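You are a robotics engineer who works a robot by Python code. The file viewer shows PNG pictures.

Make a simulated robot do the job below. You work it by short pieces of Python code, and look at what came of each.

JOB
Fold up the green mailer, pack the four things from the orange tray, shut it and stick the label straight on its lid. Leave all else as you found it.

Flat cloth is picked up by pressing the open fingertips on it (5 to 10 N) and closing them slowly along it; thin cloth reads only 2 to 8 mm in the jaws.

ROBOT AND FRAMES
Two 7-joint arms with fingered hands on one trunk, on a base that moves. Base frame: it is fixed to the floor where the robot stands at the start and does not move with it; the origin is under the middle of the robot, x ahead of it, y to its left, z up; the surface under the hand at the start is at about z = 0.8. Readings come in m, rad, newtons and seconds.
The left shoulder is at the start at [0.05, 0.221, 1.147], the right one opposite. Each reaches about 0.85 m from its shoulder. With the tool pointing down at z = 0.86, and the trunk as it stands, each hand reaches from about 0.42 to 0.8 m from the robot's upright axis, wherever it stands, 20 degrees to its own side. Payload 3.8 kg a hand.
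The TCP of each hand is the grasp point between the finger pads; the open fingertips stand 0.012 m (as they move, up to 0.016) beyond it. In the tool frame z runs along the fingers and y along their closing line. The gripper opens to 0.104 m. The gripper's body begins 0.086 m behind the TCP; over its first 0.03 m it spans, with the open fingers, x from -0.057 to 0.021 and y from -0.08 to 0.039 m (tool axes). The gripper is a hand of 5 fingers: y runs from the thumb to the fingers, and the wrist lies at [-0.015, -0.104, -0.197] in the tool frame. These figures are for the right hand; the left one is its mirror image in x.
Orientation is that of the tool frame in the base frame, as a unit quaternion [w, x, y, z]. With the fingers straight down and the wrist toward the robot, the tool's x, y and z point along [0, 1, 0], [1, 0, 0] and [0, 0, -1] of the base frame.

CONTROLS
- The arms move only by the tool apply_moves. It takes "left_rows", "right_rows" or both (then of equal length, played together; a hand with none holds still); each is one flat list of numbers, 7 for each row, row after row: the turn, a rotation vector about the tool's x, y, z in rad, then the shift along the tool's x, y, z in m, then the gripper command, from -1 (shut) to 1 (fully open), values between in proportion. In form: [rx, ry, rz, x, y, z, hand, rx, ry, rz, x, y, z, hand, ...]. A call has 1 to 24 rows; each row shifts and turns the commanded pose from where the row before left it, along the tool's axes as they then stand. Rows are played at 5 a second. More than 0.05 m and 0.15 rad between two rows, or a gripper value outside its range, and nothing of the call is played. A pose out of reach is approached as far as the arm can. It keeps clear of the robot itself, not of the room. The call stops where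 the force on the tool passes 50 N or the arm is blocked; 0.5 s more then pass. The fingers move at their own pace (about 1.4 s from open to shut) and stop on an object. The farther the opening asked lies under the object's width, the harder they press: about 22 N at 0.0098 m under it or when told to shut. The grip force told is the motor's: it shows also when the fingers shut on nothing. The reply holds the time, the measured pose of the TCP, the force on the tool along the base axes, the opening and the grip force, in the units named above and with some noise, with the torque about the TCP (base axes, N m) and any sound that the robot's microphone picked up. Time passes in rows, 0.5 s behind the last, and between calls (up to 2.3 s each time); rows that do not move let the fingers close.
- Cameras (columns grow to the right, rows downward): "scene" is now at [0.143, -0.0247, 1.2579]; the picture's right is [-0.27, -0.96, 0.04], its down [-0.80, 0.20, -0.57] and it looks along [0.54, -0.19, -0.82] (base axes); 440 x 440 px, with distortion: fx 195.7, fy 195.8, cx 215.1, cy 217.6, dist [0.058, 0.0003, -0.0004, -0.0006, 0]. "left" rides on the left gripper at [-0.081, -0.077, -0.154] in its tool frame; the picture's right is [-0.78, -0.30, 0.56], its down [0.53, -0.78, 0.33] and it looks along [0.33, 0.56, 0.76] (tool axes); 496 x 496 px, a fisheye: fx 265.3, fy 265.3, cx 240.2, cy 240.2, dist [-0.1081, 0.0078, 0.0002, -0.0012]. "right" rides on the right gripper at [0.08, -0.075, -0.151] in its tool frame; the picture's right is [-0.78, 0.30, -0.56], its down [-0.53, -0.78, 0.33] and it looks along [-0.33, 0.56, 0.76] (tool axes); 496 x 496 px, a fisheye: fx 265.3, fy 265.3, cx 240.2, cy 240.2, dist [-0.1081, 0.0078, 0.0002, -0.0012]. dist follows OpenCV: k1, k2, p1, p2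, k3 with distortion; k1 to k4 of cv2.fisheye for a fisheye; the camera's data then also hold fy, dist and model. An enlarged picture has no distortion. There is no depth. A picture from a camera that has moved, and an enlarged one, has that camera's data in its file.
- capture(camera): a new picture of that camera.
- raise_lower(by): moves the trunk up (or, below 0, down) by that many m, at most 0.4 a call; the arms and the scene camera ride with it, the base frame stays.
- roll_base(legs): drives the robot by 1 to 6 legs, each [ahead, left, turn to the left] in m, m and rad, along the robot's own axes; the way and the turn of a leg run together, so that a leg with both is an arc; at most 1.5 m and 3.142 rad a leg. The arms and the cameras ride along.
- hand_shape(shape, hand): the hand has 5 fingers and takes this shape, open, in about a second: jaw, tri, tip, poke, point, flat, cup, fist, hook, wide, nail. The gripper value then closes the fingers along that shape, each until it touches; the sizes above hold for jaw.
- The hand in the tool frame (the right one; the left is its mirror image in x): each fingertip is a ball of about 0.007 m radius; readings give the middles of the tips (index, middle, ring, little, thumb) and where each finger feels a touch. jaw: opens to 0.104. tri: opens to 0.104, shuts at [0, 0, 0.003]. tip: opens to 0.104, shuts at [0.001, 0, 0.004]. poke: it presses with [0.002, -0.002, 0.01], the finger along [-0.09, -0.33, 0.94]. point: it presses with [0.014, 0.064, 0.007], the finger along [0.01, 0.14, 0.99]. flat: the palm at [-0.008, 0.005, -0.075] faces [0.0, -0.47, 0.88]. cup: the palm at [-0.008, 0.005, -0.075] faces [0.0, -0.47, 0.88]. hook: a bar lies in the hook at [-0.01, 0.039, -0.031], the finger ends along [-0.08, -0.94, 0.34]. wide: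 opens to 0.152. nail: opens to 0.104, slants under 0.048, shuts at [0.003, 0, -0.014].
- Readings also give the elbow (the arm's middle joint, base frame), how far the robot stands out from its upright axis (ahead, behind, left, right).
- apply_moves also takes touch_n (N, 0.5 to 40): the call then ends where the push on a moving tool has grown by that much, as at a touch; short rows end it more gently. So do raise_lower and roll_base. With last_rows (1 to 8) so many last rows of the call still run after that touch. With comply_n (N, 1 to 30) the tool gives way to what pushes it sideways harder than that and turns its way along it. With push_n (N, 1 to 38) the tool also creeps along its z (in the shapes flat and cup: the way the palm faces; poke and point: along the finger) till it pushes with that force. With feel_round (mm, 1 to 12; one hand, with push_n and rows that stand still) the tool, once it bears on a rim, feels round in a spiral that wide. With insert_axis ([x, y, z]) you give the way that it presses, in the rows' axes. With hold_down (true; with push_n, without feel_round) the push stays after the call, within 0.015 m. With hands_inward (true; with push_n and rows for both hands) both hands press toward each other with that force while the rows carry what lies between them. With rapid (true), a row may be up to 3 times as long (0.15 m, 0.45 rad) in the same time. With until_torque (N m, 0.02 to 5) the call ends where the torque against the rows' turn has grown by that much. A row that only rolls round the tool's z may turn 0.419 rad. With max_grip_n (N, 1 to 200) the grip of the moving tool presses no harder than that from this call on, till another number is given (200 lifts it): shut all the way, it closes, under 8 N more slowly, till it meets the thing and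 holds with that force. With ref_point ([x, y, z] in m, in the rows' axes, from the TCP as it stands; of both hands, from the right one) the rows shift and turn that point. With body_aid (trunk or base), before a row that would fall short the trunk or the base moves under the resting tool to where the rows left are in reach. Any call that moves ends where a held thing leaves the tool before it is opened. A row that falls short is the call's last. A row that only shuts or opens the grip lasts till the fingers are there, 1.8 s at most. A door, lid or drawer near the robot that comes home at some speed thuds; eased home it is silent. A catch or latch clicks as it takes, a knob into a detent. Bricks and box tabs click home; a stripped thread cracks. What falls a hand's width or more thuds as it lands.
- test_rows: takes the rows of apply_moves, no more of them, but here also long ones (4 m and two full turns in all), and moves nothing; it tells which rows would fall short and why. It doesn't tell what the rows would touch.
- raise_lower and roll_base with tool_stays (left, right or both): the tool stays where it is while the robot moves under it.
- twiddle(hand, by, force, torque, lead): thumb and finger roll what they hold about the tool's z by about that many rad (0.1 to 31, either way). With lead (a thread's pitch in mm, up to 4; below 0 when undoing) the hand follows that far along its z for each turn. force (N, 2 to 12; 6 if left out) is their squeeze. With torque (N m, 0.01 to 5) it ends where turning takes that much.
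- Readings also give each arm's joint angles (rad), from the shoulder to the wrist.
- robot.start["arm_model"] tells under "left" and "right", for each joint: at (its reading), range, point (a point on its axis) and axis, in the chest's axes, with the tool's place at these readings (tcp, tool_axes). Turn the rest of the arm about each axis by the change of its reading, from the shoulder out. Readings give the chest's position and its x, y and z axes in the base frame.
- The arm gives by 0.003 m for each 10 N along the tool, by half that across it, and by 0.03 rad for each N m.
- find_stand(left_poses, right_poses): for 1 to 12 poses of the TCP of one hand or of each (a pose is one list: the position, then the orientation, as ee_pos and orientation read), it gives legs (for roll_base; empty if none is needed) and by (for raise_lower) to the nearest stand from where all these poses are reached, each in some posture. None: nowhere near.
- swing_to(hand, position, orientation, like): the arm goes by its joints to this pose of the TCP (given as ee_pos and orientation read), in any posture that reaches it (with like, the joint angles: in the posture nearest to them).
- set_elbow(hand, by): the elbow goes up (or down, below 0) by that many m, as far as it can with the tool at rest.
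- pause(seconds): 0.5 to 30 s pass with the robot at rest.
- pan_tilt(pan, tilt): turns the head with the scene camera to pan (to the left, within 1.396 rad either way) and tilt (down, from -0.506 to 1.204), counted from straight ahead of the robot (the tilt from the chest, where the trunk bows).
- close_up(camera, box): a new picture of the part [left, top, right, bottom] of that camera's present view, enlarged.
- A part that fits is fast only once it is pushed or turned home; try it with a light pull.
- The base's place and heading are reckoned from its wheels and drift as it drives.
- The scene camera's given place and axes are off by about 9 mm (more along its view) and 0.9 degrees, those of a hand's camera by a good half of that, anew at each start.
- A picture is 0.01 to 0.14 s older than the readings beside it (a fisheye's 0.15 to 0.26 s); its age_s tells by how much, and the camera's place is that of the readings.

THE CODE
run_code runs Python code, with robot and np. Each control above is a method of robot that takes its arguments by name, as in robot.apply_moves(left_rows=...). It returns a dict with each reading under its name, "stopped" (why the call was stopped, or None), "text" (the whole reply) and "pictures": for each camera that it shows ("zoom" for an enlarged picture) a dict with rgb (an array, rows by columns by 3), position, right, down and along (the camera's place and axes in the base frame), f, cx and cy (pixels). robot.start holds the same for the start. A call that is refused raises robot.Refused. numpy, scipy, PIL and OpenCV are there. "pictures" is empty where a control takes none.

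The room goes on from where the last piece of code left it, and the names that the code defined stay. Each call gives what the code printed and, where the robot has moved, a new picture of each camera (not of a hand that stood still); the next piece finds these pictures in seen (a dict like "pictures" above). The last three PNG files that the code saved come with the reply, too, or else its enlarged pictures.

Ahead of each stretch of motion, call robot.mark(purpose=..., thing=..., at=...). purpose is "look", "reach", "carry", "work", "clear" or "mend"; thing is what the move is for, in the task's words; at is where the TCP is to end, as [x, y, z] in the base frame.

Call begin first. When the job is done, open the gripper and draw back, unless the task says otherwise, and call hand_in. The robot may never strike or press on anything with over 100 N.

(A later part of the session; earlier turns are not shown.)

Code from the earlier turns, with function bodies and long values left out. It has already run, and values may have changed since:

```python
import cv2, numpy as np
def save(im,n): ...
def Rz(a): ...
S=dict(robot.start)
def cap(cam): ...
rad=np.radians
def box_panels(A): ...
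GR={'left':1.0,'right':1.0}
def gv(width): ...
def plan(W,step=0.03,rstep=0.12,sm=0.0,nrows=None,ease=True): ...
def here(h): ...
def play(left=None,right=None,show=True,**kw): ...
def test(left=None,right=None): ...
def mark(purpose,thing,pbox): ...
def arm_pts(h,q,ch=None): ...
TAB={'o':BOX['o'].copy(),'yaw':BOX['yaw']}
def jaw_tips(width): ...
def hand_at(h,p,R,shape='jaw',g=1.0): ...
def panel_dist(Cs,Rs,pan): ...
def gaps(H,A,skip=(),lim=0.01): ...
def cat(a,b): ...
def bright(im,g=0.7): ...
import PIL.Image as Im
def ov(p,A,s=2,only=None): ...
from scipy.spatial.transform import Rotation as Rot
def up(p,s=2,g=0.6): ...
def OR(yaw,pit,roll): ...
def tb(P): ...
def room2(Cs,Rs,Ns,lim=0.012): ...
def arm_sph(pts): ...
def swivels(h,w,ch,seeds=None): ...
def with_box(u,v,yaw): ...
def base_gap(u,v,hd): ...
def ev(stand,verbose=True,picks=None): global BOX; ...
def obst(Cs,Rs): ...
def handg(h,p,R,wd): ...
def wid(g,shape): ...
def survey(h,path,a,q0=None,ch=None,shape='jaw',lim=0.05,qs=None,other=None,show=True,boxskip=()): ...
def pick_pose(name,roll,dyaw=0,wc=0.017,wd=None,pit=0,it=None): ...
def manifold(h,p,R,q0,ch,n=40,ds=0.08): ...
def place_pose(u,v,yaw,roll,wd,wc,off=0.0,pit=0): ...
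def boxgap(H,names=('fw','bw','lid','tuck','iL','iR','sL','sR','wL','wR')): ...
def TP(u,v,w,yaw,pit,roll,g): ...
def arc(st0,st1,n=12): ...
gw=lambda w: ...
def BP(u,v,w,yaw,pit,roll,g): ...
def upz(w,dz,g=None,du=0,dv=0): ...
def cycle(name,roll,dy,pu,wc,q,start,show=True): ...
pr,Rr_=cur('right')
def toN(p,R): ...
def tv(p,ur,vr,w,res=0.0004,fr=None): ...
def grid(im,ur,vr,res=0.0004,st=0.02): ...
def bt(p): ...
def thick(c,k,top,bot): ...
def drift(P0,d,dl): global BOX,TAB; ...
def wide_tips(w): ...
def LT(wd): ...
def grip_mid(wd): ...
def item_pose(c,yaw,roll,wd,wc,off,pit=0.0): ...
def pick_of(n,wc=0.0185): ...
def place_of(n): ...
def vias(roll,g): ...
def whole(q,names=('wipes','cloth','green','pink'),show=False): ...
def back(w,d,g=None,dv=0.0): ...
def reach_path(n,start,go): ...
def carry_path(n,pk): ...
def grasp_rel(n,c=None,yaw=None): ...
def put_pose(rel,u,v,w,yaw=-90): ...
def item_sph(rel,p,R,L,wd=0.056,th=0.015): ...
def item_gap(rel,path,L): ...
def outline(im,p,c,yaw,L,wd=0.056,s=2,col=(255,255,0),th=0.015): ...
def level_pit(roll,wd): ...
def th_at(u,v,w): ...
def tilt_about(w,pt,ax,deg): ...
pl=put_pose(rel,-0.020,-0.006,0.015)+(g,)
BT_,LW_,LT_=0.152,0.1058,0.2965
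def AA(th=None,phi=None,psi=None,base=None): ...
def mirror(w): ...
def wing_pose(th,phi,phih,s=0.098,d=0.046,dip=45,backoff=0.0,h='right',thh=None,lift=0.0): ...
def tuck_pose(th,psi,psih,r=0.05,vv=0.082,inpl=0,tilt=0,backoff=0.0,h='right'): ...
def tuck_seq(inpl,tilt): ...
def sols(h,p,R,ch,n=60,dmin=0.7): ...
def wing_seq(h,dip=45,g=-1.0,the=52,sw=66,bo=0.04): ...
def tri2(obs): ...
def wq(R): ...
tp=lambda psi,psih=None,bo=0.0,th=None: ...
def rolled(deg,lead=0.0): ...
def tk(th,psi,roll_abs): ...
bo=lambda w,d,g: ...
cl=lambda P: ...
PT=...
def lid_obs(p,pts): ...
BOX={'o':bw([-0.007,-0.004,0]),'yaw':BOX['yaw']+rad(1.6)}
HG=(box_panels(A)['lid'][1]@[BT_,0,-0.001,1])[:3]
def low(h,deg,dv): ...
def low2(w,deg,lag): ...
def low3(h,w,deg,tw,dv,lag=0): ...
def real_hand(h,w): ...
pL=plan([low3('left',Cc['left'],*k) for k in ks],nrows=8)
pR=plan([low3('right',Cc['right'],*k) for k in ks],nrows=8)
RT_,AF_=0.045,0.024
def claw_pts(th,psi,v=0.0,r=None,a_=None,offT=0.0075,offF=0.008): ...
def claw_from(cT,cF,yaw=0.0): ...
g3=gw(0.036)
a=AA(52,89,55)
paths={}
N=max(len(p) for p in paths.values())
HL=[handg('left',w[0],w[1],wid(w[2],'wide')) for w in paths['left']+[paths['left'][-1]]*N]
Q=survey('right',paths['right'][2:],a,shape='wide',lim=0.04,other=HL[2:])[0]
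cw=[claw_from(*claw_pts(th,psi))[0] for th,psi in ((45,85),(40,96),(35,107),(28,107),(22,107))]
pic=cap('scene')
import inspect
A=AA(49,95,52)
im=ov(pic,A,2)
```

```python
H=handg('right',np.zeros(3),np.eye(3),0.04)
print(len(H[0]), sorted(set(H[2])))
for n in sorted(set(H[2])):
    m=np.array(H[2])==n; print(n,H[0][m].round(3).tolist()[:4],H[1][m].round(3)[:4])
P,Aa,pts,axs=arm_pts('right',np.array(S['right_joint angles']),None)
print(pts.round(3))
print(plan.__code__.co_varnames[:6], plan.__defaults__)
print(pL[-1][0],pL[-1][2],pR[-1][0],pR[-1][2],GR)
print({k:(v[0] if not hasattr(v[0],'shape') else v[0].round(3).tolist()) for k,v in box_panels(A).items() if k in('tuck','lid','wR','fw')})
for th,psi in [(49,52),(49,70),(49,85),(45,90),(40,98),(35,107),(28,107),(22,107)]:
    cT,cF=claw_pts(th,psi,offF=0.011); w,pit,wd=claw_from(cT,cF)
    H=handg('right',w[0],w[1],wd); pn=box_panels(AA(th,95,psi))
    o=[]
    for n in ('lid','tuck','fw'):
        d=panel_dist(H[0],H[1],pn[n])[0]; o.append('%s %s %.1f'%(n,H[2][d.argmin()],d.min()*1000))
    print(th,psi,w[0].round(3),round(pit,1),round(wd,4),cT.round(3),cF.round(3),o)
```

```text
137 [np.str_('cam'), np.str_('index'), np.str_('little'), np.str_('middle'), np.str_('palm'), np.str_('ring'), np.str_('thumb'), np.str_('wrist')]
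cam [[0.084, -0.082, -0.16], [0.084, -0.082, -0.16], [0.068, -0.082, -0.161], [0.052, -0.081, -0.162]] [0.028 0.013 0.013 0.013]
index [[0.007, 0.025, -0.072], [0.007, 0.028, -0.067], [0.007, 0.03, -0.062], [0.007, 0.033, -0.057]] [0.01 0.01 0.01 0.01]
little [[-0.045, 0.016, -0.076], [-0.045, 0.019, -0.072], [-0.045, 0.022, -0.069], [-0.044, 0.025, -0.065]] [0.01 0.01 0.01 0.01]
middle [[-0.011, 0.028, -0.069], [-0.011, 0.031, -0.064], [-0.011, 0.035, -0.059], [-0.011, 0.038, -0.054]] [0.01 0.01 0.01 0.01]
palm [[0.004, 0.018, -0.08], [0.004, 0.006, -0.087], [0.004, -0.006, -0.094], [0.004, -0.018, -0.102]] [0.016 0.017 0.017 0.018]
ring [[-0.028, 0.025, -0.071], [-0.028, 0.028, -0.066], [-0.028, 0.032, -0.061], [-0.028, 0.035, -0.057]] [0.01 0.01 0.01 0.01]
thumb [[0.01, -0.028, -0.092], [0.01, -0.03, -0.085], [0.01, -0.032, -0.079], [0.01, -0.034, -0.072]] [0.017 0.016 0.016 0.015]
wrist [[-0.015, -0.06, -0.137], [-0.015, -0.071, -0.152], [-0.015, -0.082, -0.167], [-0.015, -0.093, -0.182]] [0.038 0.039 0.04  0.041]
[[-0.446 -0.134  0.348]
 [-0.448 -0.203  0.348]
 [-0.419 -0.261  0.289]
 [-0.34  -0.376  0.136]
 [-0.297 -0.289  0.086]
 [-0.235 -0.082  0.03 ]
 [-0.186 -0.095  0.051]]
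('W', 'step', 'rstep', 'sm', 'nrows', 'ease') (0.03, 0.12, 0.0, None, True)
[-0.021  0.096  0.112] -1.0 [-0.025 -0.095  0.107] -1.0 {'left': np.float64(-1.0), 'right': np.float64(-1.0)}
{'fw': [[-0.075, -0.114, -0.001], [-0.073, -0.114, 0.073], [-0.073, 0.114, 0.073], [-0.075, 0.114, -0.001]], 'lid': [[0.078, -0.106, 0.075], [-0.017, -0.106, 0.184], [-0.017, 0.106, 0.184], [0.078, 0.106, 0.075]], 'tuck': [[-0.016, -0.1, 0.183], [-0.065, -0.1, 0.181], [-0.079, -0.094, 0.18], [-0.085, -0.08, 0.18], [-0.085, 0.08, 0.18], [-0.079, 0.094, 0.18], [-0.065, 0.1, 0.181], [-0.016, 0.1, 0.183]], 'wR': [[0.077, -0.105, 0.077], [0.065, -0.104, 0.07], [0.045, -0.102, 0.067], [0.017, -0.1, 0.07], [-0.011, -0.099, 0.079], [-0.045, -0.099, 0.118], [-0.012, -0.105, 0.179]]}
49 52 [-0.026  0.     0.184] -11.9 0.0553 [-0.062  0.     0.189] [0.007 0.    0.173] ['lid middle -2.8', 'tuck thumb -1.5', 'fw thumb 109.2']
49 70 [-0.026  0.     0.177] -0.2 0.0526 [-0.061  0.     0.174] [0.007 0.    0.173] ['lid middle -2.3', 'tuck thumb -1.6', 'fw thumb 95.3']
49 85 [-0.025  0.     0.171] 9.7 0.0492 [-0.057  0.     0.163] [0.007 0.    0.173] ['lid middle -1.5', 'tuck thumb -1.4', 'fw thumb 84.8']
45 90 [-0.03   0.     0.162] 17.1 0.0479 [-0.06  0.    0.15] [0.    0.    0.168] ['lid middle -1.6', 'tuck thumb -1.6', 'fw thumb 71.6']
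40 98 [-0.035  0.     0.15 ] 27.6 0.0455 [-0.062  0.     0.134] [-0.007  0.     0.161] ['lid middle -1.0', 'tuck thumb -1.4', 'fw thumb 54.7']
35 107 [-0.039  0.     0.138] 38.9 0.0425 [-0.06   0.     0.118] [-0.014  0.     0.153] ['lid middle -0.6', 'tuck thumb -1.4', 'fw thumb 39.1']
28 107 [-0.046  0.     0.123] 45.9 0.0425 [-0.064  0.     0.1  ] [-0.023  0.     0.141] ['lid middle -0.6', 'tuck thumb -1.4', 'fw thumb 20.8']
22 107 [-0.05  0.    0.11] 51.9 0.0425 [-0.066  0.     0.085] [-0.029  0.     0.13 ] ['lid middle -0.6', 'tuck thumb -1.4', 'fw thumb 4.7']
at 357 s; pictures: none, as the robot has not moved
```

```python
from scipy.optimize import minimize
from scipy.spatial.transform import Rotation as SRot
qL=np.array(S['left_joint angles']); wl=here('left')
HLs=cat(handg('left',wl[0],wl[1],0.003),arm_sph(arm_pts('left',qL,None)[2]))
pn0=box_panels(A)
SHR=arm_pts('right',np.array(S['right_joint angles']),None)[2][1]
cT,cF=claw_pts(49,90,offF=0.011); wC,pitC,wdC=claw_from(cT,cF); print(wC[0],pitC,wdC)
w0=(pR[-1][0],pR[-1][1],gw(0.032))
def rotw(w,rv,dp,g=None): return (w[0]+np.array(dp),SRot.from_rotvec(rv).as_matrix()@w[1],w[2] if g is None else g)
def slerp_pose(a,b,t):
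    rv=SRot.from_matrix(b[1]@a[1].T).as_rotvec()
    return (a[0]+(b[0]-a[0])*t,SRot.from_rotvec(rv*t).as_matrix()@a[1],a[2]+(b[2]-a[2])*t)
wE=upz(wC,0.042)
def bez(ctrl,n):
    out=[]
    for t in np.linspace(0,1,n):
        L=list(ctrl)
        while len(L)>1: L=[slerp_pose(L[i],L[i+1],t) for i in range(len(L)-1)]
        out.append(L[0])
    return out
def mk(x):
    c1=rotw(w0,x[3:6],x[0:3]*0.2); c2=rotw(slerp_pose(w0,wE,0.5),x[9:12],x[6:9]*0.2); c3=rotw(wE,x[15:18],x[12:15]*0.2)
    return [w0,c1,c2,c3,wE]
def wristp(h,w): return w[0]+w[1]@np.array([-0.015 if h=='right' else 0.015,-0.104,-0.197])
H0=handg('right',np.zeros(3),np.eye(3),0.034); sub=np.arange(len(H0[0]))
def cost(x,det=False):
    P=bez(mk(x),22); c=0; L=0; o=[]
    for k,w in enumerate(P):
        C=H0[0]@w[1].T+w[0]
        dm=min(panel_dist(C,H0[1],pn0[n])[0].min() for n in ('lid','tuck','wR','fw','oR','sR'))
        want=min(0.016,0.003+0.004*k) if k<19 else 0.006
        if k>0: c+=4e3*max(0,want-dm)**2
        dl=(np.linalg.norm(C[::3,None]-HLs[0][None,::2],axis=-1)-H0[1][::3,None]-HLs[1][None,::2]).min()
        c+=2e3*max(0,0.03-dl)**2
        wr=wristp('right',w); ds=np.linalg.norm(wr-SHR); c+=2e3*max(0,0.292-ds)**2
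        if k: 
            c+=2e3*max(0,wristp('right',P[0])[2]+0.002*min(k,5)-wr[2])**2
            L+=(np.linalg.norm(w[0]-P[k-1][0])**2+0.15**2*np.linalg.norm(SRot.from_matrix(w[1]@P[k-1][1].T).as_rotvec())**2)*21
        o.append((dm,dl,ds))
    if det: return np.array(o),L
    return c+L*3
x0=np.zeros(18); x0[0:3]=[-0.45,-0.05,0.02]; x0[6:9]=[-0.35,-0.6,0.2]; x0[12:15]=[0,-0.3,0.15]
import time; t0=time.time(); print(cost(x0),time.time()-t0)
res=minimize(cost,x0,method='L-BFGS-B',options={'maxiter':25,'eps':1e-4}); print(res.fun,time.time()-t0)
o,L=cost(res.x,True); print((o*1000).round(0).T,L)
PB=bez(mk(res.x),22)
for w in PB[::3]: print(w[0].round(3),w[1][:,2].round(2),w[1][:,1].round(2),wristp('right',w).round(3))
Q,_,_,_=survey('right',PB,A,shape='wide',other=HLs)
```

```text
[-0.024  0.     0.17 ] 13.110293818723969 0.04789077833832235
97.5829650145833 0.0780792236328125
10.445904511307539 64.46534872055054
[[ -4.   1.   5.   8.  11.  12.  11.   8.   4.  -7. -13.  -7.  18.  45.  73.  96. 104. 105.  95.  72.  39.  12.]
 [ 46.  40.  39.  44.  53.  57.  58.  64.  76.  93. 117. 145. 176. 185. 191. 196. 196. 191. 180. 161. 138. 117.]
 [403. 409. 410. 407. 400. 390. 379. 367. 354. 345. 339. 341. 350. 367. 388. 410. 429. 440. 440. 424. 390. 337.]] 0.3778256560199297
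[-0.025 -0.095  0.107] [0.96 0.29 0.01] [ 0.22 -0.76  0.62] [-0.233 -0.083  0.029]
[-0.029 -0.099  0.106] [0.98 0.17 0.09] [ 0.14 -0.94  0.3 ] [-0.234 -0.039  0.043]
[-0.008 -0.106  0.117] [ 0.97  0.22 -0.03] [ 0.22 -0.94  0.25] [-0.222 -0.055  0.081]
[ 0.036 -0.105  0.144] [ 0.89  0.35 -0.28] [ 0.43 -0.84  0.33] [-0.186 -0.093  0.152]
[ 0.089 -0.093  0.185] [ 0.68  0.4  -0.61] [ 0.69 -0.62  0.37] [-0.121 -0.117  0.256]
[ 0.125 -0.068  0.226] [ 0.4   0.29 -0.87] [ 0.89 -0.35  0.29] [-0.05  -0.102  0.36 ]
[ 0.104 -0.034  0.245] [ 0.2   0.11 -0.97] [ 0.97 -0.14  0.19] [-0.039 -0.056  0.415]
[-0.024  0.     0.212] [ 0.23 -0.   -0.97] [0.97 0.   0.23] [-0.17  -0.015  0.38 ]
  n 21 ikerr 0.1 margins [1.53 0.85 1.12 0.32 1.46 0.18 0.  ] qend [ 1.33  0.49 -1.14  2.2   0.51 -1.83  1.28] elbow [-0.112 -0.419  0.26 ]
    tuck:thumb -13@10 lid:thumb -12@10 wR:index -5@0 fw:thumb 4@0 bench:wrist 5@0 bench:forearm 8@0 sR:ring 9@3 oR:ring 9@3 other:cam 9@2 iR:ring 13@2 efR:palm 14@6 white:forearm 20@0 tuck:forearm 30@11 other:forearm 31@6 ebR:ring 33@4 white:wrist 46@0 yellow:little 47@5
at 357 s; pictures: none, as the robot has not moved
```

```python
def report(h,P,a,other=None,names=('lid','tuck','wR','fw','oR','sR'),sh=None):
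    pn=box_panels(a)
    for k,w in enumerate(P):
        H=handg(h,w[0],w[1],wid(w[2],'wide'))
        ds=[(panel_dist(H[0],H[1],pn[n])[0],n) for n in names]
        d,n=min(ds,key=lambda t:t[0].min())
        wr=wristp(h,w)
        print(k,w[0].round(3),'%s %s %.0f'%(n,H[2][d.argmin()],d.min()*1000),'wr',wr.round(3),'ds %.3f'%np.linalg.norm(wr-(SHR if sh is None else sh)))
g1=gw(0.034)
wa=(pR[-1][0]+[0,-0.003,0.001],pR[-1][1],g1)
def mid(t,p,rv=(0,0,0),g=g1):
    w=slerp_pose(wa,wE,t); return (np.array(p,float),SRot.from_rotvec(np.radians(rv)).as_matrix()@w[1],g)
W=[wa,mid(0.04,[-0.076,-0.106,0.114]),mid(0.3,[-0.088,-0.152,0.155],(0,0,-18)),mid(0.68,[-0.06,-0.145,0.225],(0,0,-28),gw(0.04)),mid(0.95,[-0.03,-0.05,0.228],(0,0,-10),wC[2]),wE]
PB=plan(W,step=0.03,rstep=0.13,sm=0.02)
print(type(PB),len(PB))
report('right',PB,A)
Q,_,_,_=survey('right',PB,A,shape='wide',other=HLs)
print(Q[::2].round(2))
```

```text
<class 'list'> 18
0 [-0.025 -0.098  0.108] wR index -1 wr [-0.233 -0.086  0.03 ] ds 0.401
1 [-0.039 -0.1    0.11 ] wR index 2 wr [-0.248 -0.09   0.034] ds 0.389
2 [-0.067 -0.105  0.113] wR index 13 wr [-0.278 -0.097  0.042] ds 0.365
3 [-0.079 -0.117  0.123] sR thumb 26 wr [-0.295 -0.102  0.069] ds 0.333
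4 [-0.082 -0.13   0.135] sR thumb 36 wr [-0.301 -0.104  0.1  ] ds 0.304
5 [-0.086 -0.143  0.147] wR thumb 46 wr [-0.305 -0.105  0.13 ] ds 0.278
6 [-0.086 -0.152  0.16 ] tuck thumb 47 wr [-0.304 -0.104  0.163] ds 0.253
7 [-0.08  -0.15   0.176] tuck thumb 33 wr [-0.296 -0.101  0.203] ds 0.233
8 [-0.074 -0.148  0.191] tuck thumb 24 wr [-0.284 -0.096  0.242] ds 0.222
9 [-0.067 -0.147  0.207] tuck thumb 23 wr [-0.27  -0.091  0.281] ds 0.220
10 [-0.061 -0.145  0.222] tuck thumb 30 wr [-0.254 -0.085  0.317] ds 0.229
11 [-0.054 -0.127  0.226] tuck thumb 23 wr [-0.242 -0.077  0.336] ds 0.241
12 [-0.048 -0.106  0.226] tuck thumb 21 wr [-0.23  -0.069  0.35 ] ds 0.256
13 [-0.041 -0.085  0.227] tuck thumb 23 wr [-0.215 -0.06   0.364] ds 0.273
14 [-0.034 -0.064  0.228] tuck thumb 25 wr [-0.199 -0.05   0.378] ds 0.293
15 [-0.029 -0.041  0.225] tuck thumb 24 wr [-0.184 -0.038  0.386] ds 0.314
16 [-0.026 -0.014  0.216] tuck thumb 15 wr [-0.175 -0.023  0.382] ds 0.329
17 [-0.024  0.     0.212] tuck thumb 11 wr [-0.17  -0.015  0.38 ] ds 0.337
  n 17 ikerr 22.9 margins [1.69 0.4  1.08 0.   1.44 0.   0.15] qend [ 0.72 -0.   -0.66  2.2  -0.18 -1.95  0.56] elbow [-0.191 -0.289  0.117]
    wR:index -1@0 fw:thumb 5@0 bench:wrist 6@0 bench:forearm 8@0 tuck:thumb 11@17 other:cam 19@0 white:forearm 19@0 sR:ring 22@0 oR:ring 22@0 iR:thumb 23@0 lid:middle 26@17 efR:thumb 26@0 white:wrist 42@1 ebR:ring 42@0 yellow:palm 47@0
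[[ 0.61  0.73 -1.45  1.94 -1.39 -1.62  2.85]
 [ 0.56  0.82 -1.49  2.08 -1.43 -1.66  2.78]
 [ 0.54  0.92 -1.45  2.32 -1.27 -1.7   2.49]
 [ 0.57  0.96 -1.36  2.5  -1.05 -1.79  2.18]
 [ 0.86  0.81 -1.36  2.51 -0.67 -2.01  1.91]
 [ 0.61  0.46 -0.81  2.51 -0.59 -2.01  1.23]
 [ 0.66  0.37 -0.73  2.5  -0.36 -2.    1.03]
 [ 0.68  0.12 -0.64  2.36 -0.31 -2.01  0.71]
 [ 0.71  0.01 -0.65  2.23 -0.21 -1.97  0.58]]
at 357 s; pictures: none, as the robot has not moved
```

```python
from scipy.optimize import least_squares
from scipy.sparse import lil_matrix
def trajopt(P0,pen,fix0=1,fix1=1,wl=1.0,ws=2.0,rl=0.15,nfev=25):
    N=len(P0); idx=list(range(fix0,N-fix1)); m=len(pen(P0[fix0],fix0))
    def mkP(x):
        P=list(P0)
        for j,k in enumerate(idx): P[k]=rotw(P0[k],x[6*j+3:6*j+6]/rl,x[6*j:6*j+3])
        return P
    def f(x):
        P=mkP(x)
        D=np.array([np.r_[P[k+1][0]-P[k][0],rl*SRot.from_matrix(P[k+1][1]@P[k][1].T).as_rotvec()] for k in range(N-1)])
        return np.r_[np.concatenate([pen(P[k],k) for k in idx]),wl*D.ravel(),ws*np.diff(D,axis=0).ravel()]
    n=len(idx); J=lil_matrix((n*m+6*(N-1)+6*(N-2),6*n),dtype=int)
    for j,k in enumerate(idx):
        J[j*m:(j+1)*m,6*j:6*j+6]=1
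        for kk in (k-1,k):
            if 0<=kk<N-1: J[n*m+6*kk:n*m+6*kk+6,6*j:6*j+6]=1
        for kk in (k-2,k-1,k):
            if 0<=kk<N-2: J[n*m+6*(N-1)+6*kk:n*m+6*(N-1)+6*kk+6,6*j:6*j+6]=1
    r=least_squares(f,np.zeros(6*n),jac_sparsity=J,diff_step=None,x_scale=0.01,max_nfev=nfev)
    return mkP(r.x),r.cost
def penR(w,k):
    H=handg('right',w[0],w[1],wid(w[2],'wide'))
    out=[max(0,0.02-panel_dist(H[0],H[1],pn0[n])[0].min()) for n in ('lid','tuck','wR','fw','oR','sR')]
    dl=(np.linalg.norm(H[0][::2,None]-HLs[0][None,::2],axis=-1)-H[1][::2,None]-HLs[1][None,::2]).min()
    out+=[max(0,0.035-dl),max(0,0.298-np.linalg.norm(wristp('right',w)-SHR))]
    return 8*np.array(out)
t0=time.time()
PO,c=trajopt(PB,penR,fix0=3,fix1=2); print(c,time.time()-t0)
report('right',PO,A)
Q,_,_,_=survey('right',PO,A,shape='wide',other=HLs)
print(Q[::2].round(2))
```

```text
0.010842370992490125 10.643094539642334
0 [-0.025 -0.098  0.108] wR index -1 wr [-0.233 -0.086  0.03 ] ds 0.401
1 [-0.039 -0.1    0.11 ] wR index 2 wr [-0.248 -0.09   0.034] ds 0.389
2 [-0.067 -0.105  0.113] wR index 13 wr [-0.278 -0.097  0.042] ds 0.365
3 [-0.082 -0.112  0.123] fw thumb 28 wr [-0.296 -0.092  0.062] ds 0.342
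4 [-0.09  -0.121  0.138] tuck index 35 wr [-0.304 -0.079  0.089] ds 0.321
5 [-0.092 -0.13   0.155] tuck index 38 wr [-0.302 -0.061  0.118] ds 0.307
6 [-0.092 -0.138  0.173] tuck thumb 32 wr [-0.292 -0.043  0.148] ds 0.299
7 [-0.089 -0.144  0.191] tuck thumb 23 wr [-0.279 -0.027  0.177] ds 0.298
8 [-0.085 -0.147  0.209] tuck thumb 20 wr [-0.264 -0.014  0.208] ds 0.298
9 [-0.078 -0.143  0.224] tuck thumb 20 wr [-0.253 -0.005  0.241] ds 0.298
10 [-0.069 -0.13   0.232] tuck thumb 20 wr [-0.245  0.002  0.272] ds 0.298
11 [-0.06  -0.112  0.235] tuck thumb 23 wr [-0.239  0.004  0.3  ] ds 0.298
12 [-0.051 -0.092  0.234] tuck thumb 24 wr [-0.232  0.001  0.326] ds 0.298
13 [-0.043 -0.071  0.232] tuck thumb 24 wr [-0.222 -0.006  0.349] ds 0.300
14 [-0.036 -0.05   0.227] tuck thumb 22 wr [-0.207 -0.015  0.367] ds 0.306
15 [-0.03  -0.031  0.222] tuck thumb 20 wr [-0.19  -0.022  0.378] ds 0.317
16 [-0.026 -0.014  0.216] tuck thumb 15 wr [-0.175 -0.023  0.382] ds 0.329
17 [-0.024  0.     0.212] tuck thumb 11 wr [-0.17  -0.015  0.38 ] ds 0.337
  n 17 ikerr 0.1 margins [1.65 0.3  1.08 0.17 1.44 0.   0.15] qend [ 0.65 -0.1  -0.62  2.2  -0.3  -1.92  0.44] elbow [-0.21  -0.262  0.107]
    wR:index -1@0 fw:thumb 5@0 bench:wrist 6@0 bench:forearm 8@0 tuck:thumb 11@17 other:cam 19@0 white:forearm 19@0 sR:ring 22@0 oR:ring 22@0 iR:thumb 23@0 lid:middle 26@17 efR:thumb 26@0 other:forearm 33@7 white:wrist 42@1 ebR:ring 42@0 yellow:palm 47@0
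[[ 0.61  0.73 -1.45  1.94 -1.39 -1.62  2.85]
 [ 0.56  0.82 -1.49  2.08 -1.43 -1.66  2.78]
 [ 0.52  0.82 -1.46  2.25 -1.37 -1.8   2.43]
 [ 0.55  0.68 -1.37  2.33 -1.32 -1.99  1.93]
 [ 0.49  0.47 -1.14  2.34 -1.37 -2.01  1.4 ]
 [ 0.56  0.28 -1.02  2.34 -1.24 -2.01  1.02]
 [ 0.61  0.14 -0.89  2.34 -0.95 -2.    0.78]
 [ 0.62  0.01 -0.73  2.31 -0.59 -1.97  0.59]
 [ 0.64 -0.09 -0.61  2.23 -0.33 -1.94  0.46]]
at 357 s; pictures: none, as the robot has not moved
```

```python
pRn=[pR[-1]]+PO
lo_=upz(pL[-1],0.0,dv=0.006)
pLn=[pL[-1]]+[lo_]*(len(pRn)-1)
print(len(pRn))
print(test(left=pLn,right=pRn))
CL=[]
for th,psi in [(49,90),(45,95),(40,101),(35,107),(28,107),(22,107)]:
    CL.append(claw_from(*claw_pts(th,psi,offF=0.011))[0])
print(test(right=[pR[-1]]+PO[1::2]+[PO[-1]]+CL))
```

```text
19
TEST 18 rows: every row is in reach
left fingertips at the last pose, as now bent (base frame): [[0.525, -0.155, 0.924], [0.523, -0.151, 0.906], [0.526, -0.14, 0.893], [0.524, -0.125, 0.881], [0.513, -0.164, 0.911]]
right fingertips at the last pose, as now bent (base frame): [[0.493, -0.253, 1.009], [0.479, -0.264, 1.011], [0.469, -0.277, 1.013], [0.465, -0.293, 1.025], [0.475, -0.247, 1.008]]
{'stopped': None, 'text': 'every row is in reach\nleft fingertips at the last pose, as now bent (base frame): [[0.525, -0.155, 0.924], [0.523, -0.151, 0.906], [0.526, -0.14, 0.893], [0.524, -0.125, 0.881], [0.513, -0.164, 0.911]]\nright fingertips at the last pose, as now bent (base frame): [[0.493, -0.253, 1.009], [0.479, -0.264, 1.011], [0.469, -0.277, 1.013], [0.465, -0.293, 1.025], [0.475, -0.247, 1.008]]', 'every row is in reach': '', 'left fingertips at the last pose, as now bent (base frame)': [[0.525, -0.155, 0.924], [0.523, -0.151, 0.906], [0.526, -0.14, 0.893], [0.524, -0.125, 0.881], [0.513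, -0.164, 0.911]], 'right fingertips at the last pose, as now bent (base frame)': [[0.493, -0.253, 1.009], [0.479, -0.264, 1.011], [0.469, -0.277, 1.013], [0.465, -0.293, 1.025], [0.475, -0.247, 1.008]], 'pictures': {}}
TEST 16 rows: every row is in reach
right fingertips at the last pose, as now bent (base frame): [[0.468, -0.244, 0.917], [0.455, -0.256, 0.913], [0.444, -0.269, 0.91], [0.433, -0.282, 0.92], [0.454, -0.24, 0.904]]
{'stopped': None, 'text': 'every row is in reach\nright fingertips at the last pose, as now bent (base frame): [[0.468, -0.244, 0.917], [0.455, -0.256, 0.913], [0.444, -0.269, 0.91], [0.433, -0.282, 0.92], [0.454, -0.24, 0.904]]', 'every row is in reach': '', 'right fingertips at the last pose, as now bent (base frame)': [[0.468, -0.244, 0.917], [0.455, -0.256, 0.913], [0.444, -0.269, 0.91], [0.433, -0.282, 0.92], [0.454, -0.24, 0.904]], 'pictures': {}}
at 357 s; pictures: scene
```

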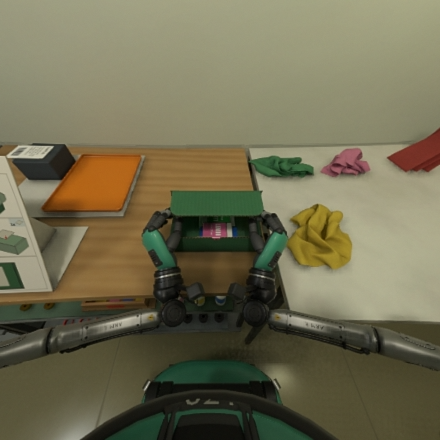

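```python
mark('reach','tuck flap of the mailer lid',PO[-1][0])
r=play(left=pLn,right=pRn)
pL=pLn; pR=pRn
for h in ('left','right'): print(h,here(h)[0].round(4),S[h+'_ft_force'],S[h+'_joint angles'])
pic=cap('scene'); pr=cap('right'); pl=cap('left')
save(np.hstack([up(pic,2),ov(pic,A,2)]),'o.png'); save(np.hstack([ov(pl,A,2),ov(pr,A,2)]),'o2.png')
```

```text
Traceback (most recent call last):
  File "code304", line 2, in <module>
    r=play(left=pLn,right=pRn)
Refused: row 6 steps farther than a row can; nothing moved
at 357 s; pictures: scene
```

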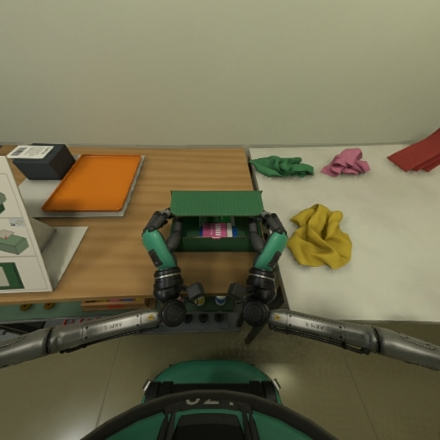

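```python
def steps(P): return np.array([[np.linalg.norm(P[k+1][0]-P[k][0]),np.linalg.norm(SRot.from_matrix(P[k+1][1]@P[k][1].T).as_rotvec())] for k in range(len(P)-1)])
def resamp(P,step=0.035,rstep=0.135,n=None):
    D=steps(P); s=np.r_[0,np.cumsum(np.maximum(np.maximum(D[:,0]/step,D[:,1]/rstep),1e-6))]
    n=n or int(np.ceil(s[-1])); out=[]
    for t in np.linspace(0,s[-1],n+1):
        k=min(np.searchsorted(s,t,side='right')-1,len(P)-2); out.append(slerp_pose(P[k],P[k+1],(t-s[k])/(s[k+1]-s[k])))
    return out
print(steps(pRn).round(3).T)
pRn=[pR[-1]]+PO[:2]+resamp(PO[2:-1],0.03,0.135)+[PO[-1]]
pLn=[pL[-1]]+[lo_]*(len(pRn)-1)
st=steps(pRn); print(len(pRn),st.max(0))
assert len(pRn)<=25 and st[:,1].max()<0.149
mark('reach','tuck flap of the mailer lid',PO[-1][0])
r=play(left=pLn,right=pRn)
pL=pLn; pR=pRn
for h in ('left','right'): print(h,here(h)[0].round(4),S[h+'_ft_force'],S[h+'_joint angles'])
pic=cap('scene'); pr=cap('right'); pl=cap('left')
save(np.hstack([up(pic,2),ov(pic,A,2)]),'o.png'); save(np.hstack([ov(pl,A,2),ov(pr,A,2)]),'o2.png')
```

```text
[[0.003 0.014 0.029 0.02  0.018 0.019 0.02  0.02  0.018 0.017 0.018 0.02  0.022 0.022 0.022 0.021 0.019 0.014]
 [0.    0.016 0.033 0.101 0.151 0.176 0.183 0.174 0.153 0.135 0.14  0.16  0.179 0.189 0.185 0.164 0.122 0.056]]
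22 [0.029 0.13 ]
t 361.2 stopped: None
  left box [-0.022  0.102  0.113] F [-0.056 -0.444  3.7  ] w 0.0 gf 10.9 q [0.599, 0.7, -1.428, 1.941, -1.41, -1.602, 2.786]
  right box [-0.024  0.     0.212] F [ 0.444 -0.056 -0.5  ] w 0.0464 gf 0.0 q [0.702, -0.035, -0.653, 2.197, -0.216, -1.948, 0.529]
  | left_touch: [[-0.0079, 0.0081, 0.0071], -, -, -, [-0.0008, -0.003, 0.0017]]
  | left joints allow a turn about the tool's z of: [2.618, -2.269]
  | right joints allow a turn about the tool's z of: [0.349, -4.189]
  err left [-0.639  0.699  1.131] mm 0.2 deg
  err right [0.194 0.385 0.802] mm 0.2 deg
left [-0.022  0.102  0.113] [-0.2, -0.4, 3.7] [0.599, 0.7, -1.428, 1.941, -1.41, -1.602, 2.786]
right [-0.024  0.     0.212] [0.4, -0.2, -0.5] [0.702, -0.035, -0.653, 2.197, -0.216, -1.948, 0.529]
at 361 s; pictures: scene, right, o.png, o2.png
```

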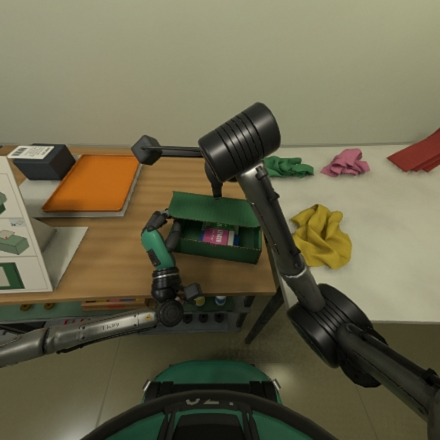

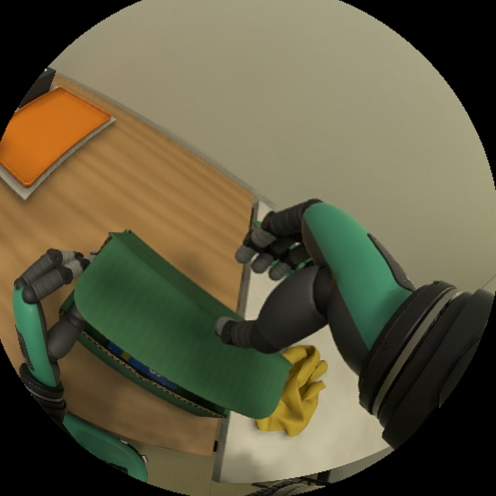

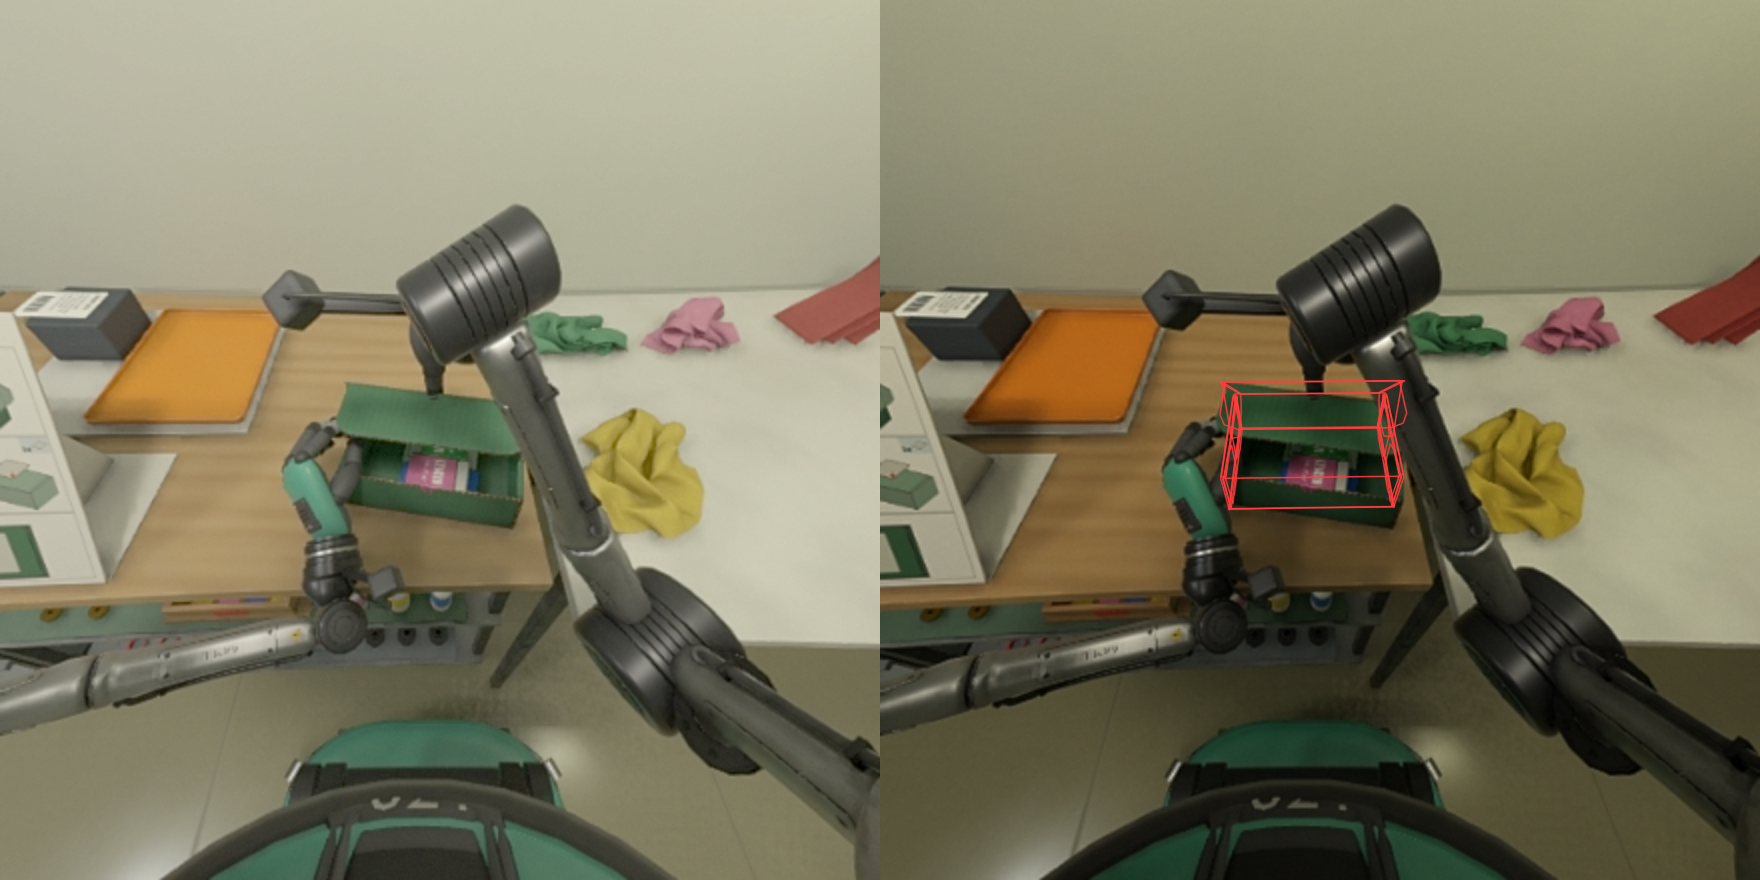

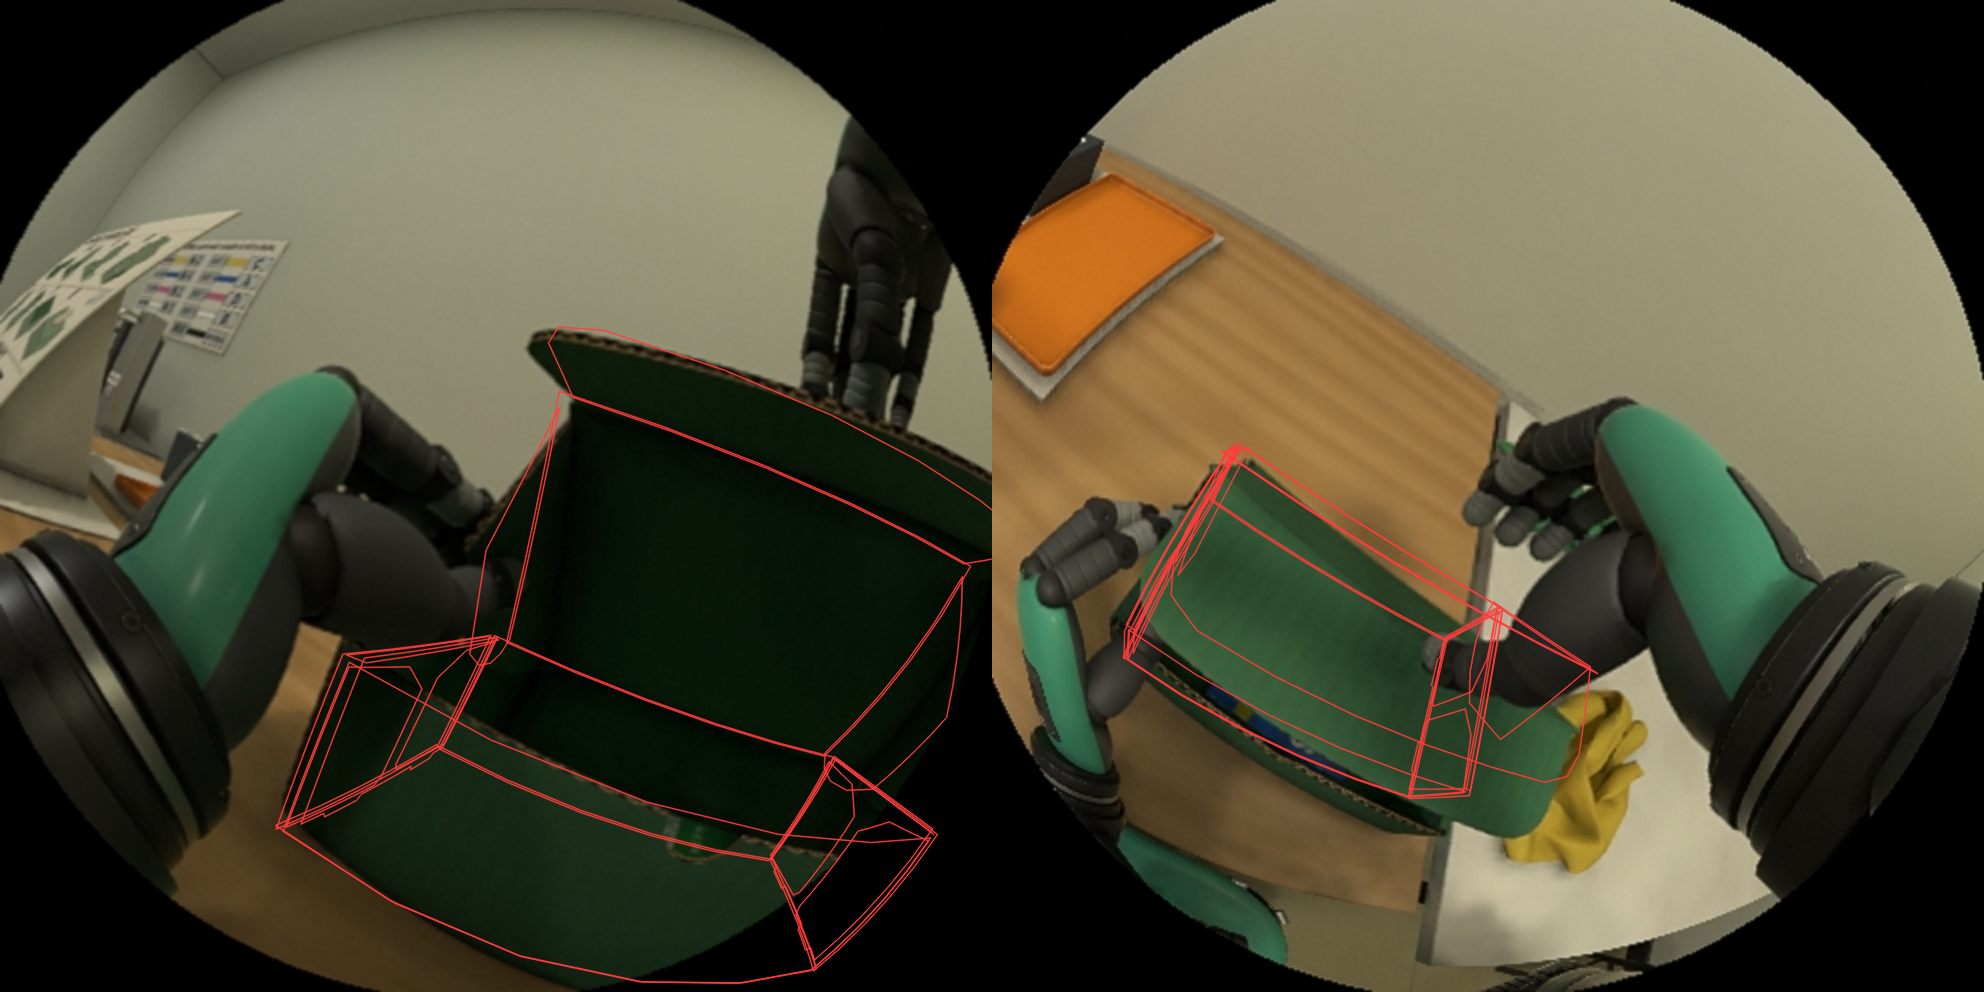

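```python
print({k:(v[0],np.round(v[1],4).tolist()) for k,v in PT.items()})
def crop(p,box,s=5,g=0.6):
    im=Im.fromarray(bright(p['rgb'],g)).crop(box); im=im.resize((im.width*s,im.height*s),Im.BICUBIC)
    from PIL import ImageDraw
    d=ImageDraw.Draw(im)
    for x in range((box[0]//10+1)*10,box[2],10):
        X=(x-box[0]+0.0)*s; d.line([(X,0),(X,6)],fill=(255,255,0)); 
        if x%20==0: d.text((X+2,6),str(2*x),fill=(255,255,0))
    for y in range((box[1]//10+1)*10,box[3],10):
        Y=(y-box[1]+0.0)*s; d.line([(0,Y),(6,Y)],fill=(255,255,0))
        if y%20==0: d.text((8,Y),str(2*y),fill=(255,255,0))
    return np.array(im)
save(crop(pic,(150,175,290,280),10),'o.png'); save(crop(pr,(45,215,315,435),6,0.5),'o2.png'); save(crop(pl,(130,150,496,496),4,0.4),'o3.png')
```

```text
{'LL': ('lid', [0.2965, 0.1058]), 'LR': ('lid', [0.2965, -0.1058]), 'WL': ('wL', [0.2652, 0.1715]), 'WR': ('wR', [0.2652, -0.1715]), 'TL': ('tuck', [0.3655, 0.08]), 'TR': ('tuck', [0.3655, -0.08]), 'FL': ('fw', [-0.1495, 0.1135]), 'FR': ('fw', [-0.1495, -0.1135]), 'WL2': ('wL', [0.213, 0.1715]), 'WR2': ('wR', [0.213, -0.1715]), 'RL': ('lid', [0.2895, 0.1058]), 'RR': ('lid', [0.2895, -0.1058]), 'HL': ('lid', [0.154, 0.1058]), 'HR': ('lid', [0.154, -0.1058]), 'BL': ('fw', [-0.0765, 0.1135]), 'BR': ('fw', [-0.0765, -0.1135])}
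at 361 s; pictures: o.png, o2.png, o3.png
```

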